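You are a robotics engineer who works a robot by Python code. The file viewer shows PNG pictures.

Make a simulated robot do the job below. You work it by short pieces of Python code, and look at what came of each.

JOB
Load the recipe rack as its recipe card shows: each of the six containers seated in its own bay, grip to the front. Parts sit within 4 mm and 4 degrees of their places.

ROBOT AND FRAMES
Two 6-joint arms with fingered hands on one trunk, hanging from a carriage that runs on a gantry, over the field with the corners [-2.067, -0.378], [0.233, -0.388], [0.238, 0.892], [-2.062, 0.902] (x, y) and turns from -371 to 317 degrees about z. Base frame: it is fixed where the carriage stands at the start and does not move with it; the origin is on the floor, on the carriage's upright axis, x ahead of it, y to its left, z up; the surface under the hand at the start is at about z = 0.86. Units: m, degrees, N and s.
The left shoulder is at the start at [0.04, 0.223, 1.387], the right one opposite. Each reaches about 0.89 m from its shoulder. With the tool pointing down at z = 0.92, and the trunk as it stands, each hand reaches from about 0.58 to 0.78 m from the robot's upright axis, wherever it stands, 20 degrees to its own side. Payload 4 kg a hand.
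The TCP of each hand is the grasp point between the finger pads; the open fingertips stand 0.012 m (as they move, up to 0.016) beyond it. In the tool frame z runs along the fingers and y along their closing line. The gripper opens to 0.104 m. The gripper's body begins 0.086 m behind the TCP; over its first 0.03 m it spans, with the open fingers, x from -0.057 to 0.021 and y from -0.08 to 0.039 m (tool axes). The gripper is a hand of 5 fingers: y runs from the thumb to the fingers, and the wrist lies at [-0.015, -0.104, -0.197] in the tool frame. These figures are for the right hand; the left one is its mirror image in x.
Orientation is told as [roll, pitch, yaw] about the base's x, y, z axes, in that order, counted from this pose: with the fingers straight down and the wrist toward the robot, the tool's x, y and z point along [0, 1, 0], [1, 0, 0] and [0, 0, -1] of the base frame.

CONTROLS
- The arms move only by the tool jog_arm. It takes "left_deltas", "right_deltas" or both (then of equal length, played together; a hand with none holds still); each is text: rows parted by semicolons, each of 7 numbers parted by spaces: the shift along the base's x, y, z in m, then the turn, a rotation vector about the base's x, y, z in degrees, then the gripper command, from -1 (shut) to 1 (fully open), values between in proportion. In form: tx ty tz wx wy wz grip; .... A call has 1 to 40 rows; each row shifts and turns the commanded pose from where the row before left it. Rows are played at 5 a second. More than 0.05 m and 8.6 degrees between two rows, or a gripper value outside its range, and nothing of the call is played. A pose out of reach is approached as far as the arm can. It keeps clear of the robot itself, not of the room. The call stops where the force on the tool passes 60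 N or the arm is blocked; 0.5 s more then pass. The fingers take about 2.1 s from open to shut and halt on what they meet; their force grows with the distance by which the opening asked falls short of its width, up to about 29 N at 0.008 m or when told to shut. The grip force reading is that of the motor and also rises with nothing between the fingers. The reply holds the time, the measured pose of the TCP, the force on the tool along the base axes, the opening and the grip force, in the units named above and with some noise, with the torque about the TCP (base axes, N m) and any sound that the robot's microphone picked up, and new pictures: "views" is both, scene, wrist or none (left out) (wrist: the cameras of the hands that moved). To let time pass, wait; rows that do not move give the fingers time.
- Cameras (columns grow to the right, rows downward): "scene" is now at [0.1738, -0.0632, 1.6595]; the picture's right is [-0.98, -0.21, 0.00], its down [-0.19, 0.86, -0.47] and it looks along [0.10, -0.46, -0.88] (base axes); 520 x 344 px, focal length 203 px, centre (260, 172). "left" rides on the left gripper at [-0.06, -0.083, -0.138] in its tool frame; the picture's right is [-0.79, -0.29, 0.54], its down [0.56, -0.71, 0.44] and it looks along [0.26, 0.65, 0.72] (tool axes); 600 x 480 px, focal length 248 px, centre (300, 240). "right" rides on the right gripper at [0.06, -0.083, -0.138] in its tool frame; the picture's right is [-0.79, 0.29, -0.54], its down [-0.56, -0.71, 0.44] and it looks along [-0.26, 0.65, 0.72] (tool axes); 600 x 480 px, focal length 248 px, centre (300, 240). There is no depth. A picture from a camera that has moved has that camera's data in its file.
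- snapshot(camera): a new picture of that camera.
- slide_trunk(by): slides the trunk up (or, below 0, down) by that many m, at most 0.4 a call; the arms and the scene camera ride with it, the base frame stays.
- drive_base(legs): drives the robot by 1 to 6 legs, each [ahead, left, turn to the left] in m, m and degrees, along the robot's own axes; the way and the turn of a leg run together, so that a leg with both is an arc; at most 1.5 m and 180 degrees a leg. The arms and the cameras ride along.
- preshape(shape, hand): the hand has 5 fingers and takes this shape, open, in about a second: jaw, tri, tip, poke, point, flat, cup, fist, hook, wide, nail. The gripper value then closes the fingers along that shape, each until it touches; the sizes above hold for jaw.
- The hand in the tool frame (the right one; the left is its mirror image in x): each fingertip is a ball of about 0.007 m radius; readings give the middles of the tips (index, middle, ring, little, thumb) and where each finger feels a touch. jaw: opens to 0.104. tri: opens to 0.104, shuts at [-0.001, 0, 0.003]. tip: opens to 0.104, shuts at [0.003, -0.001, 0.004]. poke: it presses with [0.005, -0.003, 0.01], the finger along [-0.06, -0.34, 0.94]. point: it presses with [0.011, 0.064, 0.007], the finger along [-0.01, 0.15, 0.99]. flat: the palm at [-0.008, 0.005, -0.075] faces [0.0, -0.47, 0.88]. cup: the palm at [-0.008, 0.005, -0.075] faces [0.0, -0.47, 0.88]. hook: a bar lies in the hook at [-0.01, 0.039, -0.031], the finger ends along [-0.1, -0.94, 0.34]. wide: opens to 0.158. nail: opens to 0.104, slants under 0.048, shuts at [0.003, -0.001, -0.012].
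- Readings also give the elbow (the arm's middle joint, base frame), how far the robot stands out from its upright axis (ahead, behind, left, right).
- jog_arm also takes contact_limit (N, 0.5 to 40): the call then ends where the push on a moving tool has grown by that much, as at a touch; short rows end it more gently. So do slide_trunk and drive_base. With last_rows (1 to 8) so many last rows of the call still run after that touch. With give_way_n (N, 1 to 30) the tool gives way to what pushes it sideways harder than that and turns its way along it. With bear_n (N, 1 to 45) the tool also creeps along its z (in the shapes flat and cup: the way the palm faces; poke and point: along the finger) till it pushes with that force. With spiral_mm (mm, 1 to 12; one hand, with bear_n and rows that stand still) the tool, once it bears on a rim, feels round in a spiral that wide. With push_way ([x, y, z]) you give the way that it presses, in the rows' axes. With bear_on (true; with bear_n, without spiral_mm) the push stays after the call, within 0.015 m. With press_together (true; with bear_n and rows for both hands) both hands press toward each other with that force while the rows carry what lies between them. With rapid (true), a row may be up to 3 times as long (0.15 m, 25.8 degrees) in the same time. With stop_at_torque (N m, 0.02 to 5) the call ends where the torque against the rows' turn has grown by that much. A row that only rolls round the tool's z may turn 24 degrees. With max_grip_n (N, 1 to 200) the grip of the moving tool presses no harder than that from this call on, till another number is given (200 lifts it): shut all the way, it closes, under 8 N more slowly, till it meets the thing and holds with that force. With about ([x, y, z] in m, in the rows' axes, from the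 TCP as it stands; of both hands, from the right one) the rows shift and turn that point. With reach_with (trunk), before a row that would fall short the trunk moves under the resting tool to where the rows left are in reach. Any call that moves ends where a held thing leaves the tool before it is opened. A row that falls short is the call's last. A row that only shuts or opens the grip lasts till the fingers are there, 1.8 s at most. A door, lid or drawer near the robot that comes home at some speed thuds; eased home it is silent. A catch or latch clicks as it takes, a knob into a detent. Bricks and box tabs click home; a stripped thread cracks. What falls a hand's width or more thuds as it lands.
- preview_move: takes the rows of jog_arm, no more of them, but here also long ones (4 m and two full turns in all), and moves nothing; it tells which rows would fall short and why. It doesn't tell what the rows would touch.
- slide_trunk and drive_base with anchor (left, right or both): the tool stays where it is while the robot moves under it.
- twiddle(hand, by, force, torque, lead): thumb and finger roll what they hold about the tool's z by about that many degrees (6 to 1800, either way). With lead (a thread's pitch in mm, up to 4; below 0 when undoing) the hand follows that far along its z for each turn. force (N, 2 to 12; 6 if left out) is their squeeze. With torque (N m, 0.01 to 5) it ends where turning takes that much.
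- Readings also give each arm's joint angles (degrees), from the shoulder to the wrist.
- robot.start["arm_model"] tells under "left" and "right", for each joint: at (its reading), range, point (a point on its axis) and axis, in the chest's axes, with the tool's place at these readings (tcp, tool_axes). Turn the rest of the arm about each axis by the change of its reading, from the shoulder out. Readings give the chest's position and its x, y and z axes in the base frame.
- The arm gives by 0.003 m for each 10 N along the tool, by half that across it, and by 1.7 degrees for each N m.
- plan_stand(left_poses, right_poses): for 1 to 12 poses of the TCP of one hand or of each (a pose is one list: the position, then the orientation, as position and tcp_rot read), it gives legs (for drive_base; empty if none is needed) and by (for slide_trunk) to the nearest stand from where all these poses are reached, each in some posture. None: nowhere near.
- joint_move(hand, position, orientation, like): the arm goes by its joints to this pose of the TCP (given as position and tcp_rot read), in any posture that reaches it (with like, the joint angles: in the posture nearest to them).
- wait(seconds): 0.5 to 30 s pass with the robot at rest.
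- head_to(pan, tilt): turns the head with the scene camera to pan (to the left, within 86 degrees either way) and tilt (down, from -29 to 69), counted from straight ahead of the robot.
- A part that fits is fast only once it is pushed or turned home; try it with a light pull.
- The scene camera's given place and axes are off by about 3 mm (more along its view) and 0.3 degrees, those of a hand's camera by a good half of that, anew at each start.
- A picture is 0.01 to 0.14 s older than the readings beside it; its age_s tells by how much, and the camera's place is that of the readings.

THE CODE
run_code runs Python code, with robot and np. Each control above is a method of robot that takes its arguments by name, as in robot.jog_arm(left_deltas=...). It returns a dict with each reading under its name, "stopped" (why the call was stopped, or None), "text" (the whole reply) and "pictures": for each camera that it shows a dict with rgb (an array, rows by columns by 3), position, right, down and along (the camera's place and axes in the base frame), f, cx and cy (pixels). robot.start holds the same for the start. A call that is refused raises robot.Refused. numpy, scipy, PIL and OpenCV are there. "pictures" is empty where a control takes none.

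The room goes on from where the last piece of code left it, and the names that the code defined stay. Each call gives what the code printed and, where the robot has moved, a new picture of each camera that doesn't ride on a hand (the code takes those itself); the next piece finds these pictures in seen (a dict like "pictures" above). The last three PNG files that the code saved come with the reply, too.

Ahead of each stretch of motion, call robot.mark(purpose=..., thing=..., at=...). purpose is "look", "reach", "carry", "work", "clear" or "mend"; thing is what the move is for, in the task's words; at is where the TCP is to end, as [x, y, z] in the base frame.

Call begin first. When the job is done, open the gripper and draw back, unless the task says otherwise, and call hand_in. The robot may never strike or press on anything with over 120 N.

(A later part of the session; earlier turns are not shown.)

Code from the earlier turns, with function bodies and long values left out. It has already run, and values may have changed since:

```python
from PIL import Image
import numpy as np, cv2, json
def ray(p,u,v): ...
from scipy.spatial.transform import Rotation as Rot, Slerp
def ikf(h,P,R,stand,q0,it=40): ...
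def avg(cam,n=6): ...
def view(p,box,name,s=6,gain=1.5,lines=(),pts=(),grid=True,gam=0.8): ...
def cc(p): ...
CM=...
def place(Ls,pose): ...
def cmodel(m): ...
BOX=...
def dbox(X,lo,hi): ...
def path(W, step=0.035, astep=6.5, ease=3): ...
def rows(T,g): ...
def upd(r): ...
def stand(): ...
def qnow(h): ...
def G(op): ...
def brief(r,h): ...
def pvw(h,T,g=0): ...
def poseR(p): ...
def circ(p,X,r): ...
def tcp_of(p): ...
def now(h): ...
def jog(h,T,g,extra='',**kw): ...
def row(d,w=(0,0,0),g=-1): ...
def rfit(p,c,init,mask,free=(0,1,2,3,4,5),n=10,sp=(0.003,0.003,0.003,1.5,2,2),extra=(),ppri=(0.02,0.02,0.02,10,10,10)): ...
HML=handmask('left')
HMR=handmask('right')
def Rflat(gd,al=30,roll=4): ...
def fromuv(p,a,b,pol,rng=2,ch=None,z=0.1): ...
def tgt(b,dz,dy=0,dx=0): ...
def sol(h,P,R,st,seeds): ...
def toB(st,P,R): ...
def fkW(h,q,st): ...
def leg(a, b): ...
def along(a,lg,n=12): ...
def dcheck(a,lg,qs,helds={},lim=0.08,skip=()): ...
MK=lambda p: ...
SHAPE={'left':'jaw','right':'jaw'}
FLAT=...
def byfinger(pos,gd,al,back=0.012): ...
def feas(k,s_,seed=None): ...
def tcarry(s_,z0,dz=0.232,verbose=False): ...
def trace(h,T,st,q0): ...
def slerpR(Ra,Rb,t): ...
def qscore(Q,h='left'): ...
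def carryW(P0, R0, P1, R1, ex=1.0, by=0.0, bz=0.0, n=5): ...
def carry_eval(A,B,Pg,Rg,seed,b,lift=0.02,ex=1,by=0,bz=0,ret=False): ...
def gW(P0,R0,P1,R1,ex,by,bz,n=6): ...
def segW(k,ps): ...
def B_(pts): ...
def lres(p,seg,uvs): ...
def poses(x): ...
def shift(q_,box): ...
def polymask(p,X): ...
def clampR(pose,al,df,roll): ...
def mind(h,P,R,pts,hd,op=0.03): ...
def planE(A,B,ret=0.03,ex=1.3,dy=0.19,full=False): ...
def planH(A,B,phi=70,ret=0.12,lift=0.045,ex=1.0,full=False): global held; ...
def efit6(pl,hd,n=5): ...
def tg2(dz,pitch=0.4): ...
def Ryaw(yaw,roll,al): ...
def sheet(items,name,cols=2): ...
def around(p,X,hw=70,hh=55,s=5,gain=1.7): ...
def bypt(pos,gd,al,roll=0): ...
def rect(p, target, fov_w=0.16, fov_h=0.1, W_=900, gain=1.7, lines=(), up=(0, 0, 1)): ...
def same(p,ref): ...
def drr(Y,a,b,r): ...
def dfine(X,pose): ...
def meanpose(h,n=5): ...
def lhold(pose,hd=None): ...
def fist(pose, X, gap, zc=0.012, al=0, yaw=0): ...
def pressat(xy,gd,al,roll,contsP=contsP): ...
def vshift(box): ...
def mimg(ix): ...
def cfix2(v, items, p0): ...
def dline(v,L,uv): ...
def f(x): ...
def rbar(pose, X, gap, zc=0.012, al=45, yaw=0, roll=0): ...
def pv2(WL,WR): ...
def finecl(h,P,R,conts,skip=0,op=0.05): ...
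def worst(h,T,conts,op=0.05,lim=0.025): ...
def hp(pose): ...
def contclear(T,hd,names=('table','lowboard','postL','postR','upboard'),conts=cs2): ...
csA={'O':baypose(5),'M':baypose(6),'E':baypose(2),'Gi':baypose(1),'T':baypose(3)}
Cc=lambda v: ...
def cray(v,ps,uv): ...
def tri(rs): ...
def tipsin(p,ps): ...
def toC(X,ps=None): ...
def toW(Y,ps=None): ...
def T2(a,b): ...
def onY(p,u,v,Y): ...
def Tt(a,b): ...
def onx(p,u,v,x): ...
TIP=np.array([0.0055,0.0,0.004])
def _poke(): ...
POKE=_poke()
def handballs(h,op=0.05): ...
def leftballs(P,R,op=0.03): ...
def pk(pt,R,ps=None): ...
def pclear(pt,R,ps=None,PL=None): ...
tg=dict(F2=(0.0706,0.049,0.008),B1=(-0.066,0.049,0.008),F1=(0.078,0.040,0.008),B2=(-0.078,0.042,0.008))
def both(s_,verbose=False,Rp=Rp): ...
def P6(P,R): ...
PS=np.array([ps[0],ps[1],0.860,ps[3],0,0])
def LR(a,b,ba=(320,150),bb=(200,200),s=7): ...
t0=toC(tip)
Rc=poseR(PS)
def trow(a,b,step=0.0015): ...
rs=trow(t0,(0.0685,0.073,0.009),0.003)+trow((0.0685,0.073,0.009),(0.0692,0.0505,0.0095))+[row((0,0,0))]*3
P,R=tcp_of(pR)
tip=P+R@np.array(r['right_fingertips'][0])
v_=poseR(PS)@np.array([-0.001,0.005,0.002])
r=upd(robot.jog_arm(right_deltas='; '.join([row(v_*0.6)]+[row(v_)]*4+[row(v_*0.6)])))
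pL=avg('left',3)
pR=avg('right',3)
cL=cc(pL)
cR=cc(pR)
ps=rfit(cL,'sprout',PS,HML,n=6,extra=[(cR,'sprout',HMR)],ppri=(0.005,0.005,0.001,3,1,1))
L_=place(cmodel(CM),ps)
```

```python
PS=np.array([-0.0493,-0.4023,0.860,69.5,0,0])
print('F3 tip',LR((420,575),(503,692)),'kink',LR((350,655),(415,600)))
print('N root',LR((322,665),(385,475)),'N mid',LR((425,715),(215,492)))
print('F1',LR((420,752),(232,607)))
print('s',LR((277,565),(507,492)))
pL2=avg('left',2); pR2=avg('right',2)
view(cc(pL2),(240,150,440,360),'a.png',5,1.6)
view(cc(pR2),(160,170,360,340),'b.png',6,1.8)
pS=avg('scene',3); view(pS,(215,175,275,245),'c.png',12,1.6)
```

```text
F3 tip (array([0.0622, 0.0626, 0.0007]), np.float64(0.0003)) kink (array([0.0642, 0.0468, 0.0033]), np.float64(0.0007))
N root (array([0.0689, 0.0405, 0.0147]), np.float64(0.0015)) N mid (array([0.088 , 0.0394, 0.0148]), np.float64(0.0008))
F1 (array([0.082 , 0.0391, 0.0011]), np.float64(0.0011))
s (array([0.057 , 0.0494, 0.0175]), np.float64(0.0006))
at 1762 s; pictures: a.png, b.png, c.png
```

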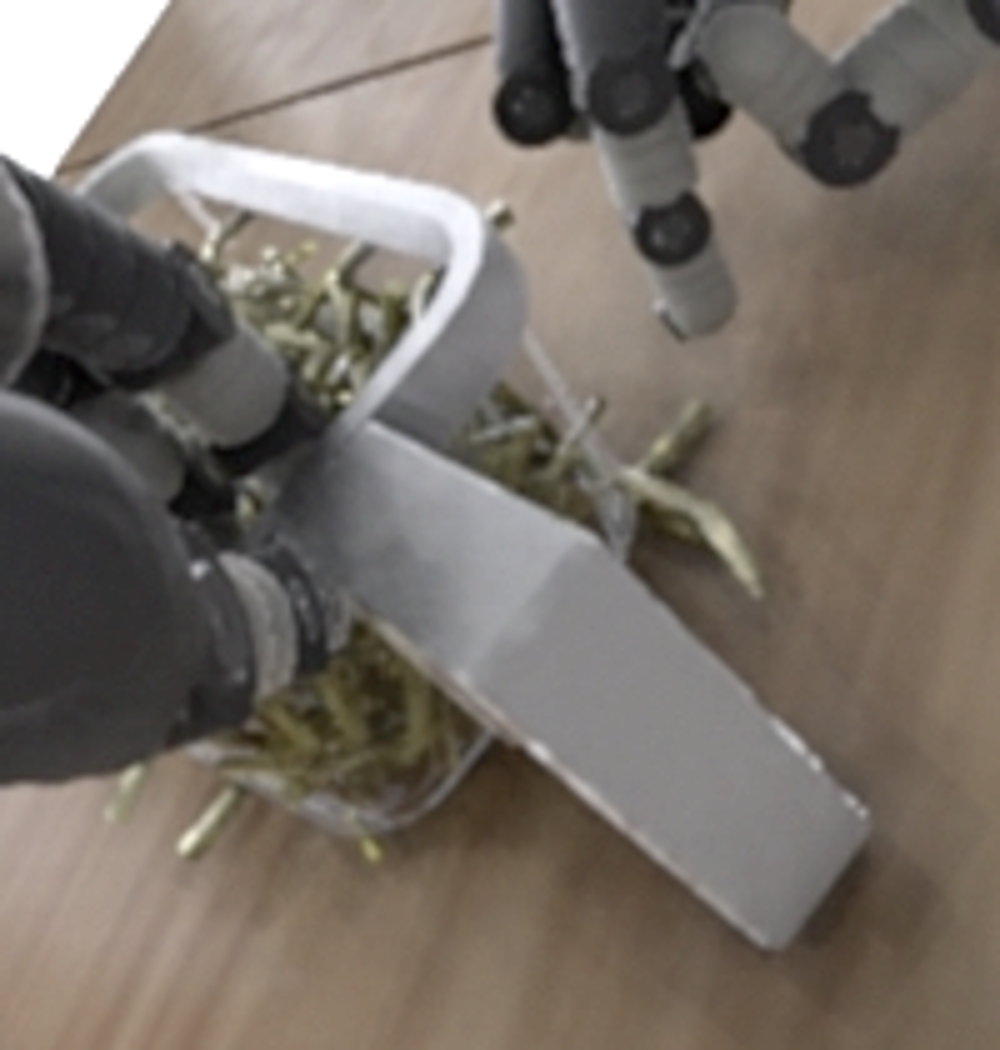

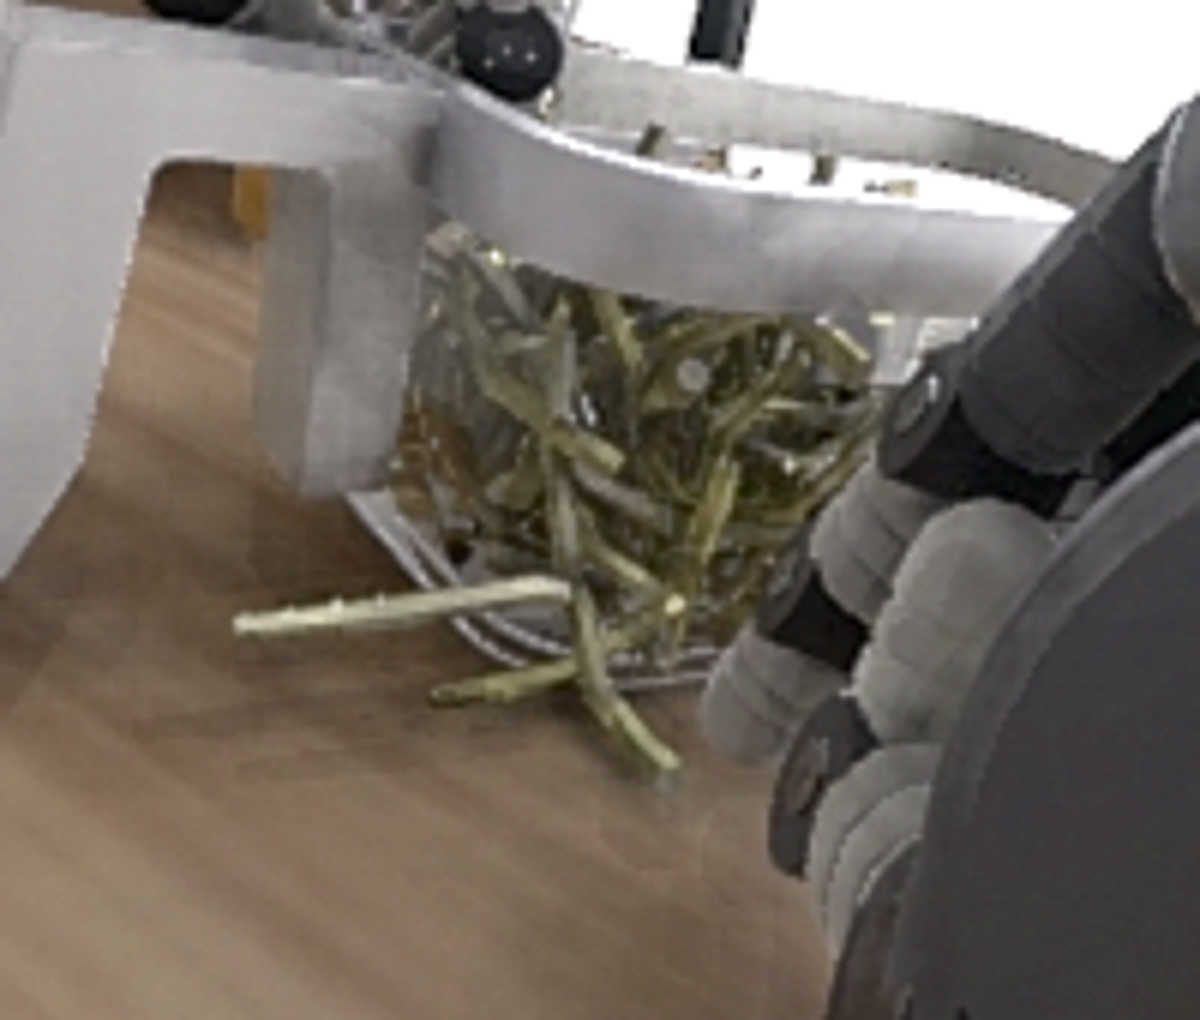

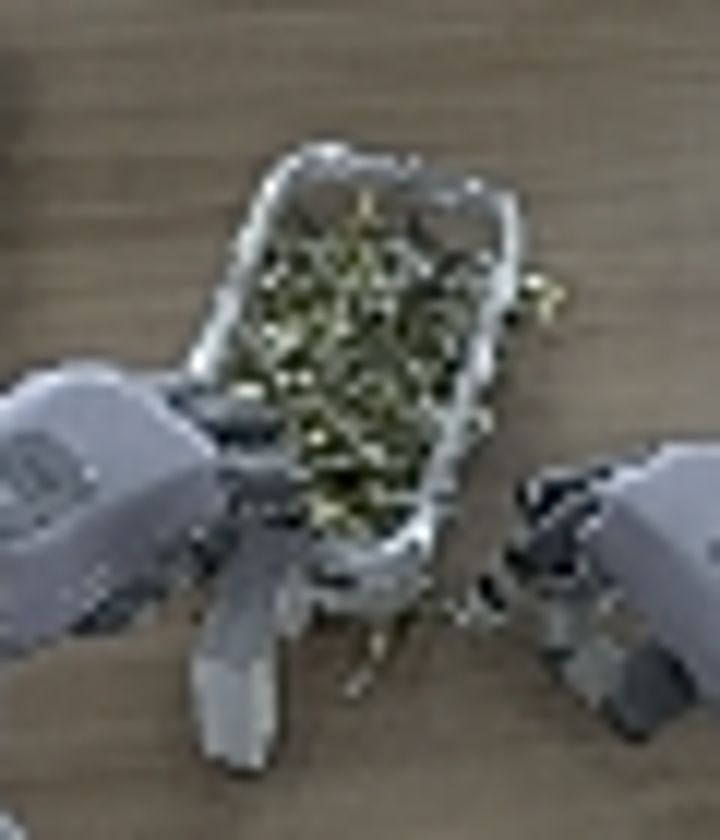

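```python
st=stand(); print(st); qL=qnow('left'); PLn,RLn=tcp_of(pL2)
for RBo in [(130,34,25),(135,34,25),(140,35,22)]:
  RB=Rflat(*RBo); print(RBo,[{k:round(float(v),4) for k,v in pclear(pt,RB).items() if k in('body','rim','table','parts')} for pt in (tg['B1'],tg['B2'])])
  res=[]
  for dx in (-0.05,-0.035,-0.02):
   for dy in (-0.14,-0.16,-0.18):
    s_=[st[0]+dx,st[1]+dy,st[2],st[3]]
    q,e,_,mg=ikf('left',PLn,RLn,s_,qL); sc=qscore(q[None],'left')
    Qs=[]; ok=e<1e-3
    for pt in [(-0.068,0.075,0.008),tg['B1'],(-0.1,0.043,0.008),(-0.003,0.05,0.012)]:
        q_,e,_,mg=ikf('right',pk(pt,RB),RB,s_,[20,-3,0,55,75,-40,-70]); Qs.append(q_); ok&=e<1e-3
    if ok: print('  ',dx,dy,round(sc,1),q.round(),[round(qscore(x[None],'right')) for x in Qs],Qs[2].round())
```

```text
[-0.0596, 0.2724, -95.50307293783432, 1.441]
(130, 34, 25) [{'body': 0.0088, 'rim': 0.0108, 'table': 0.0087, 'parts': 0.0207}, {'body': 0.009, 'rim': 0.0049, 'table': 0.0087, 'parts': 0.0207}]
   -0.05 -0.18 8.8 [-14.  -3.   0. 114.  32. -64. -48.] [5, 2, 4, -2] [ 27.  -8.   0.  42.  78. -45. -76.]
   -0.035 -0.18 5.4 [-14.  -7.   0. 114.  29. -64. -49.] [6, 4, 5, 0] [ 27.  -7.   0.  43.  79. -46. -75.]
   -0.02 -0.18 2.2 [-13. -10.   0. 113.  27. -65. -51.] [8, 5, 7, 2] [ 27.  -5.   0.  43.  80. -47. -75.]
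(135, 34, 25) [{'body': 0.0089, 'rim': 0.01, 'table': 0.0087, 'parts': 0.0207}, {'body': 0.0094, 'rim': 0.005, 'table': 0.0087, 'parts': 0.0207}]
   -0.05 -0.18 8.8 [-14.  -3.   0. 114.  32. -64. -48.] [6, 4, 6, 0] [ 36.  -6.   0.  27.  84. -49. -85.]
   -0.035 -0.18 5.4 [-14.  -7.   0. 114.  29. -64. -49.] [8, 5, 7, 1] [ 35.  -5.   0.  28.  85. -50. -84.]
   -0.02 -0.18 2.2 [-13. -10.   0. 113.  27. -65. -51.] [9, 7, 8, 3] [ 35.  -4.   0.  28.  85. -52. -84.]
(140, 35, 22) [{'body': 0.0083, 'rim': 0.0089, 'table': 0.0085, 'parts': 0.0207}, {'body': 0.0089, 'rim': 0.0036, 'table': 0.0085, 'parts': 0.0207}]
at 1762 s; pictures: none, as the robot has not moved
```

```python
RB=Rflat(130,34,25)
P0,R0=now('right')
robot.mark(purpose='mend',thing='bean sprouts container: sprouts sticking out at its back corner',at=[float(x) for x in pk((-0.11,0.095,0.035),RB)])
T=path([(P0,R0),(pk((0.07,0.125,0.035),RB),RB)],step=0.02,astep=4,ease=2); pvw('right',T,-1)
r=jog('right',T,-1)
h=np.radians(st[2]); d=np.array([-0.035,-0.18]); leg=[float(d@[np.cos(h),np.sin(h)]),float(d@[-np.sin(h),np.cos(h)]),0]; print(leg)
r=upd(robot.drive_base(legs=[leg],anchor='left')); brief(r,'left'); brief(r,'right'); print(r['chest position'],r['robot x, y, heading'])
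pL=avg('left',2); pR=avg('right',4); cL=cc(pL); cR=cc(pR)
ps=rfit(cL,'sprout',PS,HML,n=6,extra=[(cR,'sprout',HMR)],ppri=(0.008,0.008,0.001,4,1,1))
L_=place(cmodel(CM),ps)
view(cL,(240,150,440,360),'a.png',4,1.6,L_)
view(cR,(60,120,340,360),'b.png',4,1.8,L_)
```

```text
PV: every row is in reach
stopped None | t 1763.2 {'position': [-0.1457, -0.2971, 0.8982], 'tcp_rot': [29.4, -30.4, -65.7], 'contact_force': [0.5, 0.4, 0.1], 'wrist_torque': [-0.04, -0.01, -0.01], 'opening': 0.0002, 'grip_force': 0.0, 'shape': 'poke', 'fingertips': [[0.0053, 0.0003, 0.0034], [-0.0102, -0.0033, -0.0467], [-0.026, -0.0061, -0.0556], [-0.0422, -0.0096, -0.062], [0.0061, -0.0029, -0.0415]], 'joint angles': [20.8, -2.6, 0.0, 58.8, 73.8, -51.4, -63.5], "joints allow a turn about the tool's z of": [30.0, -20.0]}
["right joints allow a turn about the tool's z of: [30.0, -20.0]"]
  at [-0.1461 -0.2951  0.8979] [ 29.376  -30.548  -65.6442] off [0.0021 0.0002 0.0022] [-0.0816 -0.0552  0.2765]
[0.1825268600035305, -0.017576842072783466, 0]
stopped None | t 1768.6 {'position': [0.0054, -0.316, 0.9195], 'tcp_rot': [0.3, -12.6, -136.9], 'contact_force': [0.3, 0.3, 0.4], 'wrist_torque': [-0.08, 0.04, 0.09], 'opening': 0.019, 'grip_force': 26.3, 'shape': 'jaw', 'fingertips': [[-0.0103, 0.0358, 0.0047], [0.0107, 0.0291, 0.0034], [0.0278, 0.0296, -0.0007], [0.0502, 0.0313, -0.0118], [-0.0001, 0.0171, -0.0035]], 'touch': [[-0.0097, 0.0323, 0.0045], [0.0082, 0.0252, 0.0025], [0.0338, 0.0272, 0.0003], None, [-0.0005, 0.0205, -0.003]], 'joint angles': [-14.0, -6.5, 0.0, 113.7, 29.4, -64.2, -49.5]}
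stopped None | t 1768.6 {'position': [-0.1834, -0.4735, 0.8979], 'tcp_rot': [29.3, -30.5, -65.9], 'contact_force': [-0.5, 0.5, 0.0], 'wrist_torque': [0.0, 0.01, 0.03], 'opening': 0.0002, 'grip_force': 0.0, 'shape': 'poke', 'fingertips': [[0.0053, 0.0003, 0.0034], [-0.0102, -0.0033, -0.0467], [-0.026, -0.0061, -0.0556], [-0.0422, -0.0096, -0.062], [0.0061, -0.0029, -0.0415]], 'joint angles': [21.0, -2.6, 0.0, 58.5, 73.9, -51.4, -63.6]}
[-0.096, 0.0945, 1.4422] [-0.0951, 0.0957, -95.6]
  fit sprout [-0.0579 -0.3937  0.8582 64.3283 -0.4343  0.2709] score 69
at 1771 s; pictures: scene, a.png, b.png
```

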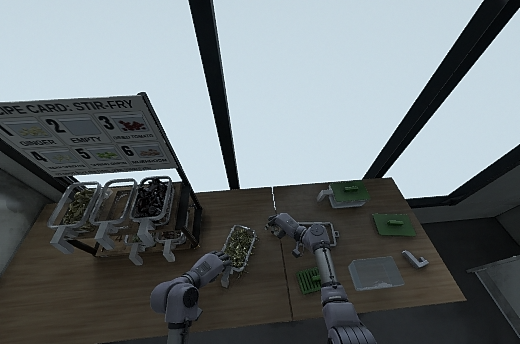

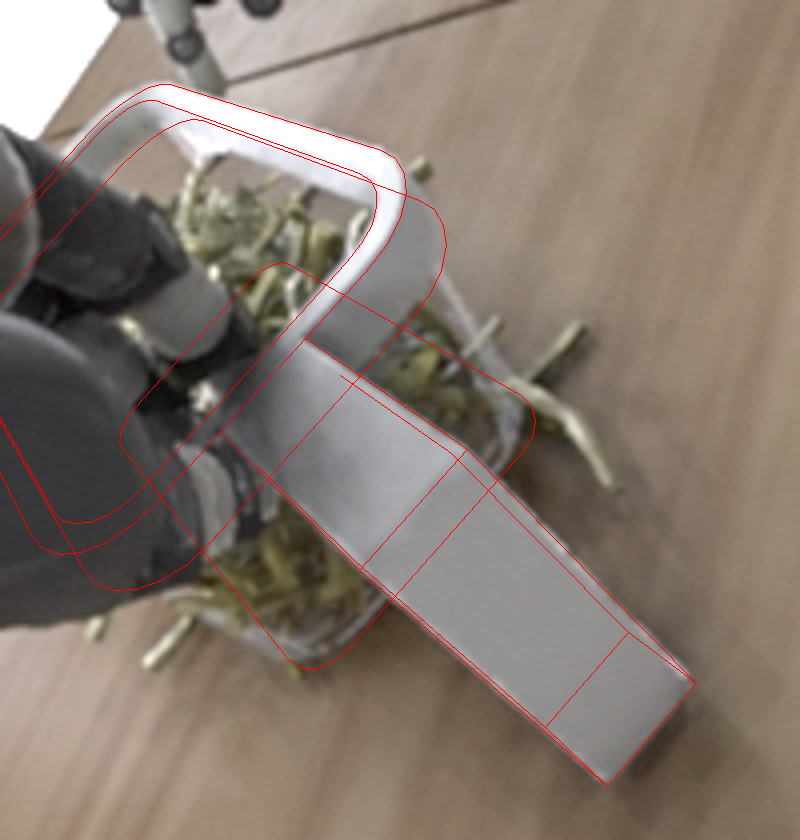

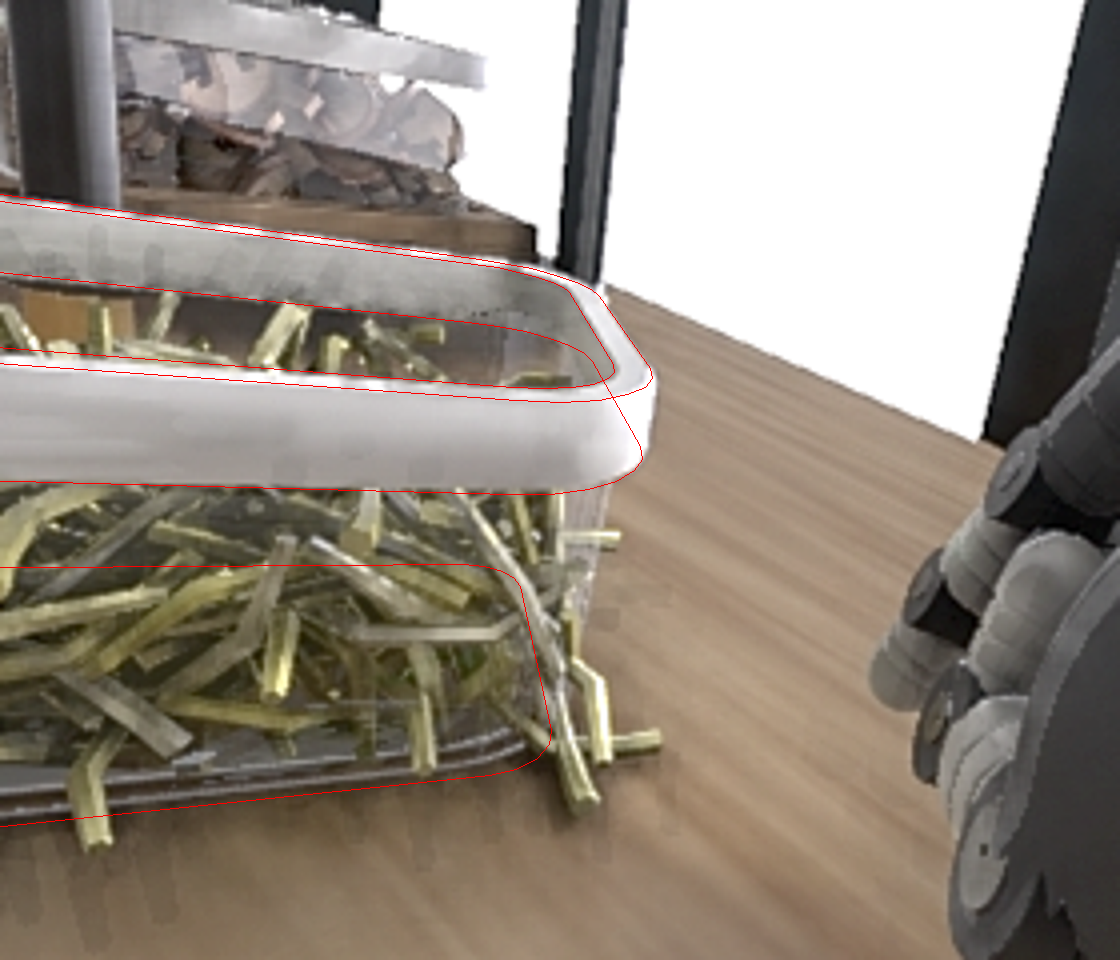

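```python
PS=np.array([ps[0],ps[1],0.8595,ps[3],0,0]); Rc=poseR(PS)
def rayC(p,u,v,ps=None):
    ps=PS if ps is None else ps
    o,d=ray(p,u,v); return toC(o,ps),d@poseR(ps)
o0=np.array([0.1342,0.2916,0.1207])
def old(pt): d=np.array(pt)+[0,0,0.0005]-o0; return o0,d/np.linalg.norm(d)
print('cam',toC(cR['position']))
for n,uv,pt in [('M1',(97,843),(-0.0096,0.06,0.0094)),('B1',(585,798),(-0.0688,0.06,0.0039)),('B3',(603,758),(-0.075,0.06,0.0137)),('M2',(425,766),(-0.0505,0.05,0.0139))]:
    x,e=tri([rayC(cR,60+uv[0]/4,120+uv[1]/4),old(pt)]); print(n,x.round(4),round(e,4))
for n,uv in dict(M1=(97,843),M1k=(85,780),M1r=(112,735),B1=(585,798),B1r=(563,745),B2=(658,740),B2r=(552,745),B3=(603,758),B3k=(595,680),M2=(425,766),Bk=(618,540)).items():
    print(n,[onY(cR,60+uv[0]/4,120+uv[1]/4,Y) for Y in (0.042,0.05,0.06)])
v=rect(cR,toW((-0.04,0.05,0.015)),0.12,0.06,1200); Image.fromarray(v['rgb']).save('a.png')
view(cR,(0,100,340,400),'b.png',3,1.8)
```

```text
cam [-0.0404  0.2029  0.1231]
M1 [-0.0089  0.0616  0.0102] 0.0005
B1 [-0.0731  0.0553  0.0019] 0.0001
B3 [-0.0738  0.0614  0.0147] 0.0001
M2 [-0.0472  0.0563  0.0152] 0.002
M1 [array([-0.0046,  0.042 , -0.0061]), array([-0.0064,  0.05  ,  0.0003]), array([-0.0086,  0.06  ,  0.0084])]
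M1k [array([-0.0038,  0.042 ,  0.0058]), array([-0.0056,  0.05  ,  0.0116]), array([-0.0079,  0.06  ,  0.0189])]
M1r [array([-0.0072,  0.042 ,  0.0134]), array([-0.0089,  0.05  ,  0.0188]), array([-0.0109,  0.06  ,  0.0256])]
B1 [array([-0.0761,  0.042 , -0.0092]), array([-0.0743,  0.05  , -0.0027]), array([-0.0721,  0.06  ,  0.0056])]
B1r [array([-0.071 ,  0.042 ,  0.0035]), array([-0.0695,  0.05  ,  0.0095]), array([-0.0676,  0.06  ,  0.0169])]
B2 [array([-0.0884,  0.042 ,  0.0025]), array([-0.086 ,  0.05  ,  0.0085]), array([-0.083,  0.06 ,  0.016])]
B2r [array([-0.0691,  0.042 ,  0.0038]), array([-0.0677,  0.05  ,  0.0097]), array([-0.0659,  0.06  ,  0.0171])]
B3 [array([-0.0785,  0.042 , -0.0004]), array([-0.0766,  0.05  ,  0.0058]), array([-0.0742,  0.06  ,  0.0135])]
B3k [array([-0.0754,  0.042 ,  0.0171]), array([-0.0736,  0.05  ,  0.0224]), array([-0.0714,  0.06  ,  0.029 ])]
M2 [array([-0.0487,  0.042 ,  0.002 ]), array([-0.0483,  0.05  ,  0.008 ]), array([-0.0478,  0.06  ,  0.0155])]
Bk [array([-0.0764,  0.042 ,  0.0454]), array([-0.0746,  0.05  ,  0.0493]), array([-0.0724,  0.06  ,  0.0541])]
at 1771 s; pictures: a.png, b.png
```

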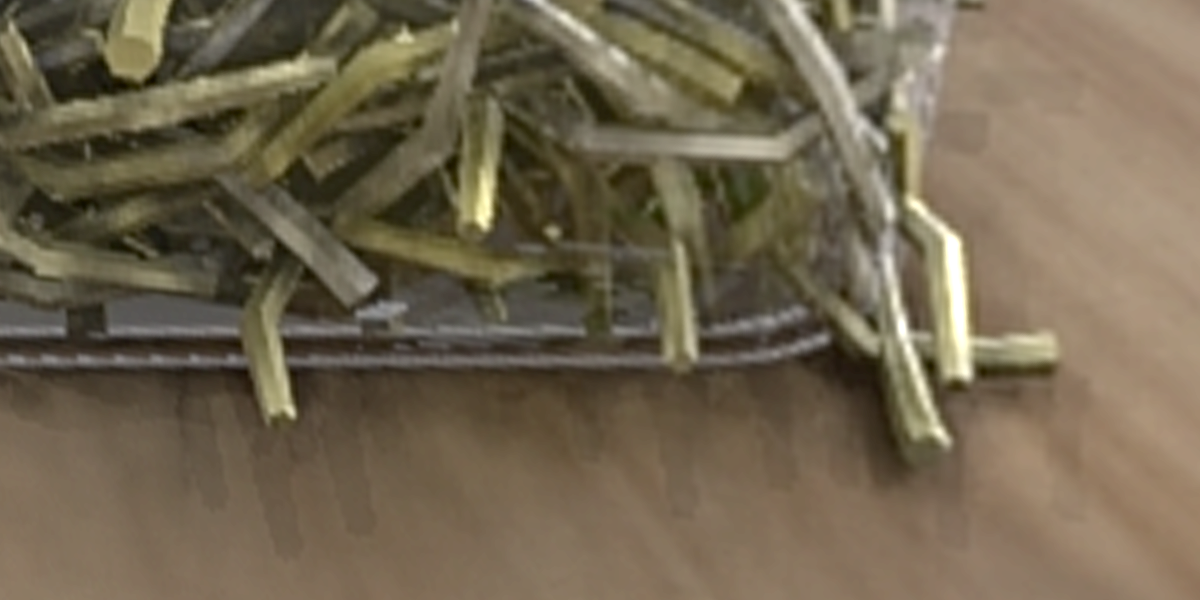

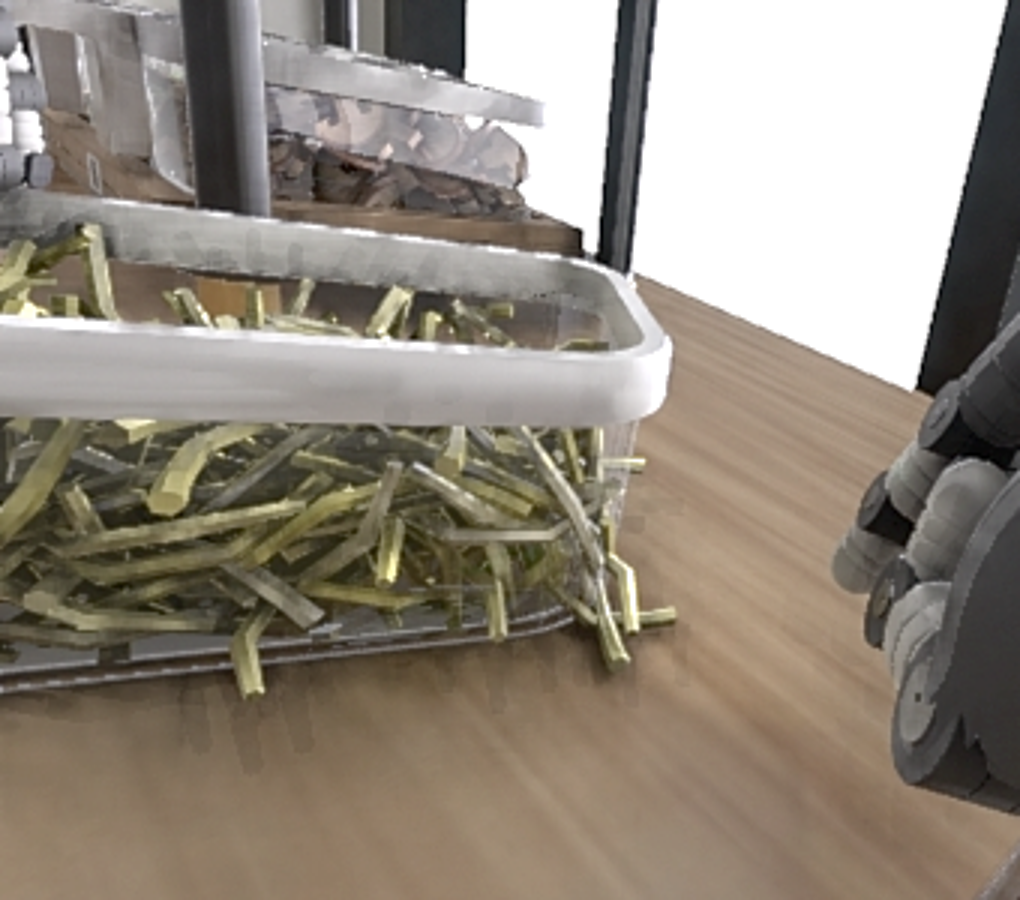

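```python
def rolled(ps,deg):
    Rc=poseR(ps); piv=toW((0,-0.042,0),ps); Rr=Rot.from_rotvec(Rc[:,0]*np.radians(deg)).as_matrix()
    c=piv+Rr@(ps[:3]-piv); return np.array([*c,*Rot.from_matrix(Rr@Rc).as_euler('ZYX',degrees=True)]),piv,Rr
PS2,piv,Rr=rolled(PS,5); print(PS2)
PL,RL=tcp_of(pL); PL1=piv+Rr@(PL-piv); RL1=Rr@RL
RB=Rflat(128,34,25)
P0,R0=now('right'); pre=(-0.0735,0.076,0.0015)
print(toW(pre,PS2),pclear((-0.073,0.049,0.003),RB,PS2))
TR=path([(P0,R0),(pk((-0.085,0.088,0.012),RB,PS2),RB),(pk(pre,RB,PS2),RB)],step=0.01,astep=3,ease=2); n=len(TR)-1
TL=[(PL+(PL1-PL)*s,slerpR(RL,RL1,s)) for s in np.clip(np.linspace(0,1.3,n+1),0,1)]
print(n); pv2(TL,TR)
```

```text
[-0.0578 -0.3938  0.8632 64.3283  0.      5.    ]
[-0.1578 -0.4273  0.8713] {'body': np.float64(0.013985915043354799), 'rim': np.float64(0.016539239052588632), 'handle': np.float64(0.14159424618739444), 'table': np.float64(0.011151090429115329), 'left': np.float64(0.15360155247206334), 'parts': np.float64(0.0230727952582978)}
9
  PV: every row is in reach
left fingertips at the last pose, as now bent (base frame): [[-0.022, -0.336, 0.926], [-0.004, -0.345, 0.924], [0.009, -0.358, 0.925], [0.025, -0.374, 0.936], [-0.001, -0.328, 0.927]]
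right fingertips at the last pose, as now bent (base frame): [[-0.158, -0.428, 0.873], [-0.201, -0.422, 0.902], [-0.219, -0.426, 0.9], [-0.235, -0.431, 0.897], [-0.185, -0.415, 0.905]]
at 1771 s; pictures: scene
```

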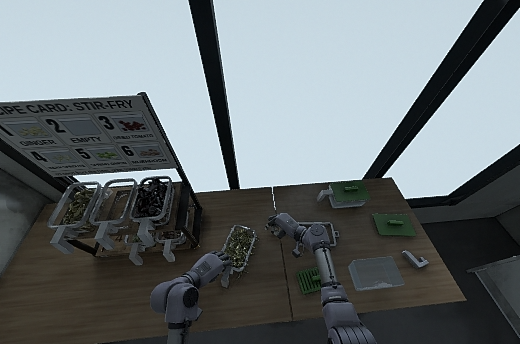

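```python
r=upd(robot.jog_arm(left_deltas=rows(TL,-1),right_deltas=rows(TR,-1))); brief(r,'left'); brief(r,'right')
pL=avg('left',2); pR=avg('right',3); cL=cc(pL); cR=cc(pR)
ps=rfit(cL,'sprout',PS2,HML,n=6,extra=[(cR,'sprout',HMR)],ppri=(0.008,0.008,0.004,4,2,4))
L_=place(cmodel(CM),ps)
P,R=tcp_of(pR); tip=P+R@TIP; print(tip,toC(tip,np.array(ps)))
view(cL,(240,150,440,360),'a.png',4,1.6,L_)
view(cR,(60,120,340,360),'b.png',4,1.8,L_+[(circ(cR,tip,0.007),(0,255,0))])
```

```text
stopped None | t 1773.6 {'position': [0.0091, -0.3177, 0.9203], 'tcp_rot': [-4.2, -14.3, -135.8], 'contact_force': [0.5, -0.1, -0.9], 'wrist_torque': [-0.02, -0.07, 0.02], 'opening': 0.0189, 'grip_force': 17.8, 'shape': 'jaw', 'fingertips': [[-0.0089, 0.0361, 0.0041], [0.01, 0.0296, 0.0025], [0.0278, 0.0296, -0.0007], [0.0502, 0.0313, -0.0118], [0.0004, 0.0158, -0.0027]], 'touch': [[-0.0102, 0.0316, 0.0028], [0.007, 0.0242, 0.002], [0.0338, 0.0281, -0.0007], None, [-0.0009, 0.019, -0.0012]], 'joint angles': [-13.3, -2.0, 0.0, 112.7, 36.3, -63.8, -46.2], "joints allow a turn about the tool's z of": [80.0, -20.0]}
["left joints allow a turn about the tool's z of: [80.0, -20.0]", "right joints allow a turn about the tool's z of: [20.0, -40.0]"]
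stopped None | t 1773.6 {'position': [-0.1644, -0.4306, 0.8737], 'tcp_rot': [29.3, -30.4, -67.8], 'contact_force': [0.2, 0.9, -0.7], 'wrist_torque': [0.0, -0.02, -0.01], 'opening': 0.0002, 'grip_force': 0.1, 'shape': 'poke', 'fingertips': [[0.0053, 0.0003, 0.0034], [-0.0102, -0.0033, -0.0467], [-0.026, -0.0061, -0.0556], [-0.0422, -0.0096, -0.062], [0.0061, -0.0029, -0.0415]], 'joint angles': [12.6, -4.8, 0.0, 65.6, 72.5, -48.7, -64.3], "joints allow a turn about the tool's z of": [20.0, -40.0]}
["left joints allow a turn about the tool's z of: [80.0, -20.0]", "right joints allow a turn about the tool's z of: [20.0, -40.0]"]
  fit sprout [-0.055  -0.3948  0.8599 62.367  -0.2278  0.3002] score 71
[-0.1568 -0.4269  0.873 ] [-0.0756  0.0754  0.013 ]
at 1777 s; pictures: scene, a.png, b.png
```

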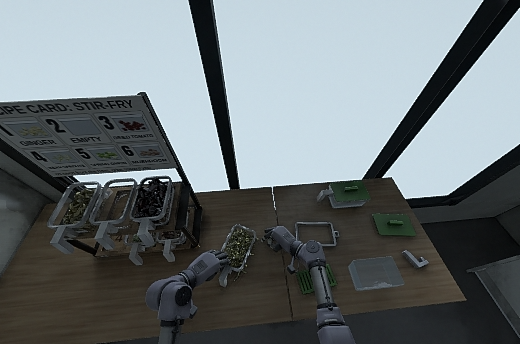

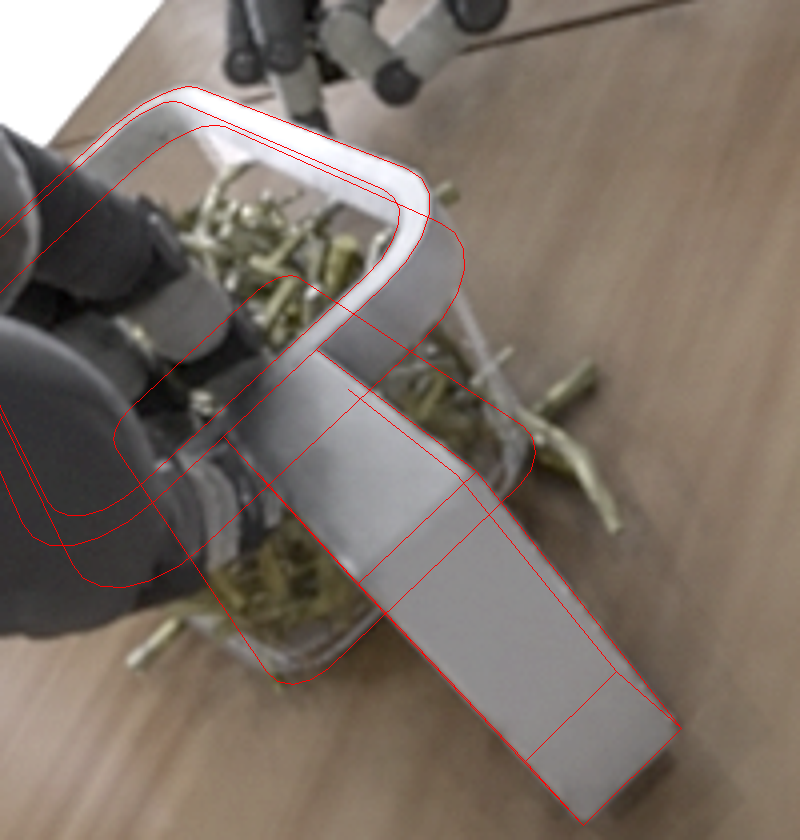

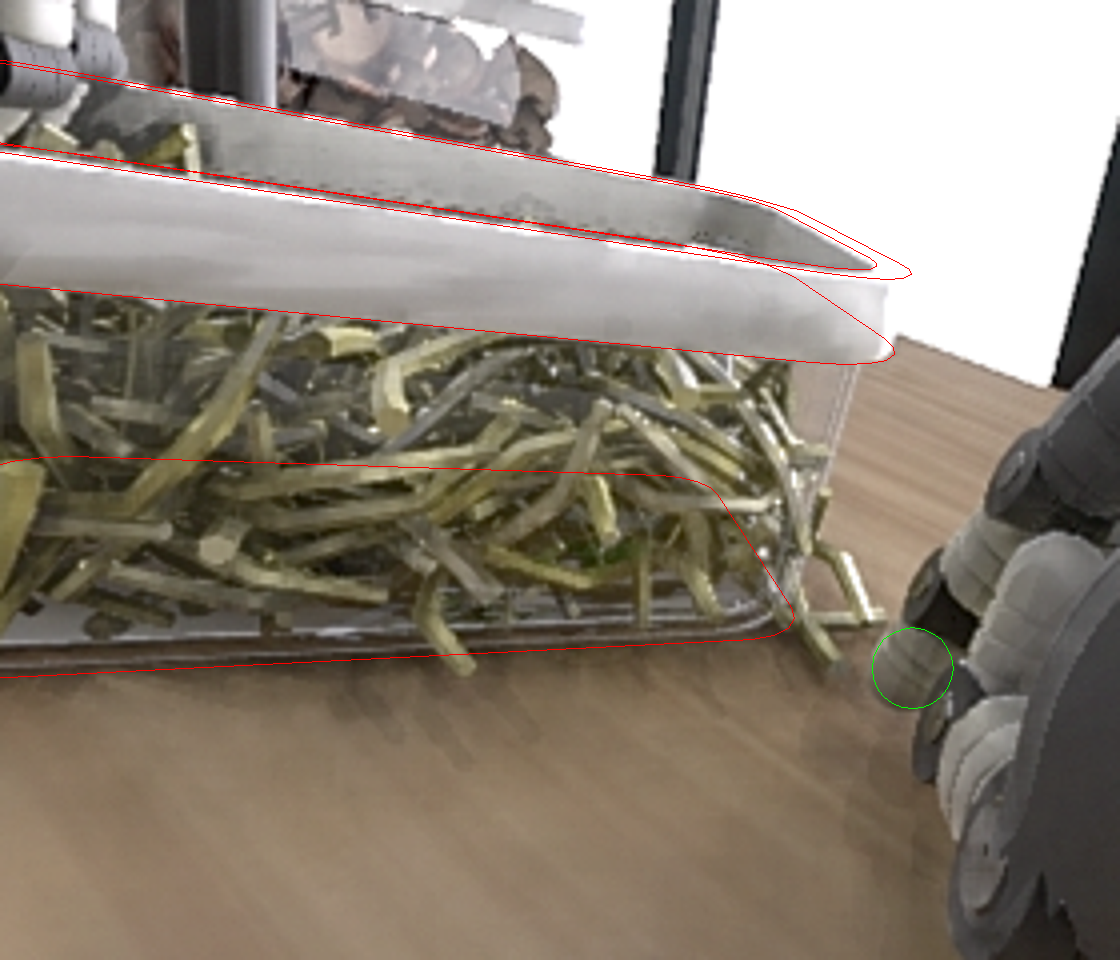

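```python
print(FLAT)
PS=np.array([ps[0],ps[1],0.860,ps[3],0,0]); st=stand(); qL=qnow('left'); print(st,qL)
print(tipsin(pL,PS))
```

```text
[[ 0.015   0.0965 -0.0254]
 [-0.01    0.1056 -0.0187]
 [-0.0352  0.0973 -0.0239]
 [-0.0587  0.0759 -0.0363]
 [ 0.0405  0.0562 -0.0469]]
[-0.0961, 0.0946, -95.67581625294268, 1.4422] [-13.3, -2.0, 0.0, 112.7, 36.3, -63.8, -46.2]
[[-0.0613 -0.0011 -0.0083]
 [-0.0612 -0.0211 -0.0097]
 [-0.0664 -0.0383 -0.0079]
 [-0.0731 -0.0605  0.0017]
 [-0.0443 -0.017  -0.0074]]
at 1777 s; pictures: none, as the robot has not moved
```

```python
SHAPE['left']='flat'; BF=handballs('left'); SHAPE['left']='jaw'
print(len(BF)); FLm=FLAT*np.array([-1,1,1])
def press2(tipC,gd,al,roll):
    R=Rflat(gd,al,roll); P=toW((tipC[0],tipC[1],0.16))-R@FLm[1]
    for k in range(8):
        X=BF[:,:3]@R.T+P; d=dfine(X,PS); Y=toC(X); ring=np.abs(drr(Y,CM['L']/2-0.0032,CM['W']/2-0.0032,0.02))-0.0032
        dd=np.hypot(np.maximum(ring,0),np.maximum(Y[:,2]-CM['H'],0))-BF[:,3]; dd=np.minimum(dd,d['handle']-BF[:,3]); P=P-[0,0,dd.min()]
    return P,R,Y,dd
others={k:v for k,v in csA.items() if 'spr' not in k}; print(others.keys())
XR=POKE[:,:3]@RB.T+pk((-0.073,0.049,0.008),RB); XR2=POKE[:,:3]@RB.T+pk((-0.078,0.042,0.008),RB)
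res=[]
for gd in (25,30,35,40):
 for al in (22,25,28):
  for ro in (-4,0,4):
   for tx in (-0.06,-0.045,-0.03,-0.015):
    for ty in (-0.035,-0.02,-0.005):
        P,R,Y,dd=press2((tx,ty),gd,al,ro); c=Y[dd<0.0012]
        if len(c)==0 or c[:,0].max()>0.03: continue
        q,e,pts,mg=ikf('left',P,R,st,qL)
        if e>1e-3: continue
        X=BF[:,:3]@R.T+P
        cl=min([(dbox(X,*BOX[n])-BF[:,3]).min() for n in ('table','lowboard','upboard','postR')]+[min((d-BF[:,3]).min() for d in dfine(X,o).values()) for o in others.values()])
        clr=(np.linalg.norm(X[:,None]-XR2[None],axis=2)-BF[:,3][:,None]-POKE[:,3][None]).min()
        res.append((round(float(min(qscore(q[None],'left')*0.002,cl,clr)),4),gd,al,ro,tx,ty,round(float(cl),3),round(float(clr),3),q.round().tolist(),c[:,:2].round(3).tolist(),round(float(dd[Y[:,0]>0.06].min()),4),round(float((Y[:,2]-BF[:,3])[[0,8,16,24]].min()),4)))
res.sort(reverse=True); print(len(res))
for r_ in res[:16]: print(r_)
```

```text
89
dict_keys(['O', 'M', 'E', 'Gi', 'T'])
171
(0.0389, 35, 25, 0, -0.015, -0.02, 0.039, 0.096, [-7.0, 8.0, 0.0, 96.0, 63.0, -54.0, -69.0], [[-0.018, -0.047], [-0.013, -0.049]], 0.0024, 0.0731)
(0.0384, 35, 22, 0, -0.015, -0.02, 0.039, 0.095, [-7.0, 7.0, 0.0, 98.0, 58.0, -56.0, -64.0], [[-0.018, -0.047], [-0.013, -0.049]], 0.0062, 0.0725)
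(0.0382, 35, 28, -4, -0.015, -0.02, 0.038, 0.096, [-7.0, 10.0, 0.0, 94.0, 70.0, -53.0, -70.0], [[-0.018, -0.047], [-0.013, -0.049], [-0.008, -0.051]], 0.0034, 0.0735)
(0.0381, 40, 28, -4, -0.015, -0.02, 0.05, 0.096, [-9.0, 7.0, 0.0, 97.0, 66.0, -49.0, -66.0], [[-0.016, -0.047], [-0.01, -0.049], [-0.005, -0.051]], 0.0034, 0.0735)
(0.0376, 35, 25, -4, -0.015, -0.02, 0.038, 0.096, [-7.0, 9.0, 0.0, 96.0, 65.0, -55.0, -65.0], [[-0.018, -0.047], [-0.013, -0.049]], 0.0072, 0.0743)
(0.0371, 40, 22, 0, -0.015, -0.035, 0.037, 0.105, [-9.0, 7.0, 0.0, 99.0, 55.0, -51.0, -61.0], [[0.002, -0.042], [-0.004, -0.04], [0.008, -0.044]], 0.0038, 0.0701)
(0.0371, 35, 25, -4, -0.015, -0.005, 0.05, 0.085, [-7.0, 7.0, 0.0, 96.0, 63.0, -55.0, -66.0], [[-0.003, -0.039], [0.013, -0.046], [0.003, -0.041], [0.008, -0.043]], 0.0025, 0.0696)
(0.0368, 35, 22, 4, -0.015, -0.02, 0.041, 0.095, [-8.0, 6.0, 0.0, 99.0, 56.0, -54.0, -68.0], [[-0.018, -0.047], [-0.013, -0.049]], 0.0014, 0.0708)
(0.0368, 35, 22, -4, -0.015, -0.02, 0.037, 0.096, [-7.0, 8.0, 0.0, 98.0, 60.0, -58.0, -61.0], [[-0.018, -0.047], [-0.013, -0.049]], 0.011, 0.0743)
(0.0364, 40, 25, -4, -0.015, -0.02, 0.049, 0.096, [-10.0, 6.0, 0.0, 99.0, 60.0, -51.0, -62.0], [[-0.016, -0.047], [-0.01, -0.049]], 0.0072, 0.0743)
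(0.0358, 40, 25, -4, -0.015, -0.035, 0.036, 0.105, [-8.0, 8.0, 0.0, 97.0, 63.0, -51.0, -63.0], [[0.002, -0.042], [-0.004, -0.04], [0.008, -0.045]], 0.0036, 0.0707)
(0.0357, 40, 22, -4, -0.015, -0.035, 0.036, 0.105, [-8.0, 8.0, 0.0, 99.0, 57.0, -53.0, -58.0], [[0.002, -0.042], [-0.004, -0.04], [0.008, -0.045]], 0.0069, 0.0702)
(0.0357, 30, 22, -4, -0.015, -0.005, 0.036, 0.084, [-4.0, 8.0, 0.0, 95.0, 62.0, -62.0, -66.0], [[-0.006, -0.04], [-0.001, -0.042], [0.004, -0.045]], 0.0058, 0.0691)
(0.0352, 35, 22, -4, -0.015, -0.005, 0.049, 0.084, [-7.0, 6.0, 0.0, 98.0, 58.0, -58.0, -62.0], [[-0.003, -0.039], [0.002, -0.041], [0.007, -0.043]], 0.0051, 0.0684)
(0.0349, 40, 25, 0, -0.015, -0.02, 0.051, 0.096, [-10.0, 5.0, 0.0, 99.0, 58.0, -49.0, -65.0], [[-0.016, -0.047], [-0.01, -0.049]], 0.0024, 0.0731)
(0.0346, 40, 22, -4, -0.015, -0.02, 0.049, 0.096, [-9.0, 5.0, 0.0, 101.0, 55.0, -54.0, -58.0], [[-0.016, -0.047], [-0.01, -0.049]], 0.011, 0.0743)
at 1777 s; pictures: none, as the robot has not moved
```

```python
for r_ in [x for x in res if x[4]<=-0.045 and x[10]>0.003][:14]: print(r_)
```

```text
(0.0319, 40, 25, -4, -0.045, -0.02, 0.036, 0.079, [-5.0, 4.0, 0.0, 94.0, 58.0, -52.0, -62.0], [[-0.046, -0.047], [-0.04, -0.049]], 0.0055, 0.0743)
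(0.0309, 35, 22, -4, -0.045, -0.005, 0.037, 0.066, [-3.0, 3.0, 0.0, 93.0, 56.0, -58.0, -62.0], [[-0.033, -0.039], [-0.028, -0.041], [-0.023, -0.043]], 0.0044, 0.0684)
(0.0301, 40, 22, -4, -0.045, -0.02, 0.036, 0.079, [-5.0, 3.0, 0.0, 96.0, 53.0, -55.0, -58.0], [[-0.046, -0.047], [-0.04, -0.049]], 0.0106, 0.0743)
(0.0284, 40, 22, 0, -0.045, -0.02, 0.037, 0.077, [-5.0, 2.0, 0.0, 97.0, 51.0, -53.0, -61.0], [[-0.046, -0.047], [-0.04, -0.049]], 0.0064, 0.0725)
(0.0281, 40, 22, -4, -0.06, -0.02, 0.034, 0.07, [-2.0, 2.0, 0.0, 94.0, 52.0, -55.0, -58.0], [[-0.061, -0.047], [-0.055, -0.049]], 0.0086, 0.0743)
(0.0272, 35, 22, 0, -0.045, -0.02, 0.027, 0.08, [-3.0, 5.0, 0.0, 94.0, 56.0, -57.0, -65.0], [[-0.048, -0.047], [-0.043, -0.049]], 0.0059, 0.0725)
(0.0264, 40, 22, 0, -0.06, -0.02, 0.036, 0.068, [-3.0, 1.0, 0.0, 94.0, 50.0, -53.0, -61.0], [[-0.061, -0.047], [-0.055, -0.049]], 0.0048, 0.0725)
(0.0255, 35, 22, -4, -0.045, -0.02, 0.026, 0.08, [-2.0, 6.0, 0.0, 93.0, 57.0, -59.0, -62.0], [[-0.048, -0.047], [-0.043, -0.049]], 0.01, 0.0743)
(0.0246, 35, 25, -4, -0.045, -0.02, 0.025, 0.081, [-2.0, 6.0, 0.0, 91.0, 63.0, -56.0, -65.0], [[-0.048, -0.047], [-0.043, -0.049]], 0.0048, 0.0743)
(0.0228, 40, 22, 0, -0.045, -0.035, 0.023, 0.087, [-4.0, 4.0, 0.0, 95.0, 53.0, -52.0, -61.0], [[-0.028, -0.042], [-0.034, -0.04], [-0.022, -0.044]], 0.0031, 0.0701)
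(0.0212, 40, 22, 0, -0.06, -0.035, 0.021, 0.079, [-2.0, 3.0, 0.0, 93.0, 52.0, -52.0, -61.0], [[-0.043, -0.042], [-0.049, -0.04], [-0.037, -0.044]], 0.0056, 0.0701)
(0.0212, 35, 22, 0, -0.06, -0.02, 0.021, 0.071, [-0.0, 4.0, 0.0, 91.0, 55.0, -57.0, -65.0], [[-0.063, -0.047], [-0.058, -0.049]], 0.0061, 0.0725)
(0.021, 40, 22, -4, -0.045, -0.035, 0.021, 0.087, [-4.0, 5.0, 0.0, 94.0, 55.0, -54.0, -59.0], [[-0.028, -0.042], [-0.034, -0.04], [-0.022, -0.045]], 0.0057, 0.0702)
(0.0196, 40, 22, -4, -0.06, -0.035, 0.02, 0.08, [-1.0, 4.0, 0.0, 92.0, 54.0, -54.0, -59.0], [[-0.043, -0.042], [-0.049, -0.04], [-0.037, -0.045]], 0.0078, 0.0702)
at 1777 s; pictures: none, as the robot has not moved
```

```python
Pp,Rpz,Y,dd=press2((-0.05,-0.005),35,23,-2); print(Pp,Y[dd<0.002].round(3))
P0,R0=now('left')
robot.mark(purpose='mend',thing='bean sprouts container: hold it down on the table',at=[float(x) for x in Pp])
W=[(P0,R0),(P0+[0,0,0.018],R0),(P0+[0.004,-0.006,0.038],slerpR(R0,Rpz,0.7))]
T=path(W,step=0.012,astep=4,ease=2); T=[T[0]]*3+T
g=[G(0.03)]*3+list(np.linspace(G(0.032),G(0.05),len(T)-4))
print(len(T),worst('left',T[3:],others,0.04)); pvw('left',T[3:])
r=jog('left',T,g)
r=upd(robot.preshape(shape='flat',hand='left')); SHAPE['left']='flat'; brief(r,'left')
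pL=avg('left',2); pR=avg('right',2); cL=cc(pL); cR=cc(pR)
ps=rfit(cL,'sprout',PS,HML,n=6,extra=[(cR,'sprout',HMR)],ppri=(0.008,0.008,0.002,4,2,2))
L_=place(cmodel(CM),ps)
view(cL,(200,130,500,430),'a.png',3,1.6,L_)
view(cR,(0,100,340,360),'b.png',3,1.8,L_)
```

```text
[-0.007  -0.38    0.8774] [[-0.038 -0.039  0.08 ]
 [-0.022 -0.045  0.084]
 [ 0.083 -0.041  0.092]
 [-0.033 -0.041  0.081]
 [-0.027 -0.043  0.083]]
10 {}
  PV: every row is in reach
stopped None | t 1785.4 {'position': [0.0143, -0.3232, 0.9601], 'tcp_rot': [-3.5, -20.5, -141.5], 'contact_force': [0.4, 0.4, 0.2], 'wrist_torque': [-0.01, 0.0, 0.0], 'opening': 0.0492, 'grip_force': 0.0, 'shape': 'jaw', 'fingertips': [[-0.0081, 0.0316, 0.004], [0.0102, 0.0319, 0.0036], [0.0293, 0.032, -0.0009], [0.0502, 0.0316, -0.0118], [0.0006, -0.0328, 0.0031]], 'joint angles': [-13.4, 4.7, 0.0, 117.6, 47.6, -64.6, -47.7], "joints allow a turn about the tool's z of": [80.0, -30.0]}
["left joints allow a turn about the tool's z of: [80.0, -30.0]"]
  at [ 0.0147 -0.3221  0.9591] [  -3.3275  -20.4116 -141.5295] off [0.0016 0.0018 0.0007] [ 0.2982  0.2098 -0.067 ]
stopped None | t 1786.3 {'position': [0.0144, -0.3234, 0.9602], 'tcp_rot': [-3.5, -20.5, -141.5], 'contact_force': [0.1, -0.1, -0.5], 'wrist_torque': [-0.02, -0.02, -0.03], 'opening': 0.0959, 'grip_force': 0.0, 'shape': 'flat', 'fingertips': [[-0.0152, 0.0936, -0.0218], [0.0093, 0.0998, -0.0135], [0.035, 0.0948, -0.0221], [0.0575, 0.0707, -0.032], [-0.0471, 0.0532, -0.0446]], 'joint angles': [-13.4, 4.8, 0.0, 117.6, 47.6, -64.5, -47.7]}
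  fit sprout [-0.0515 -0.3914  0.8592 61.841  -0.1053  0.0347] score 80
at 1786 s; pictures: scene, a.png, b.png
```

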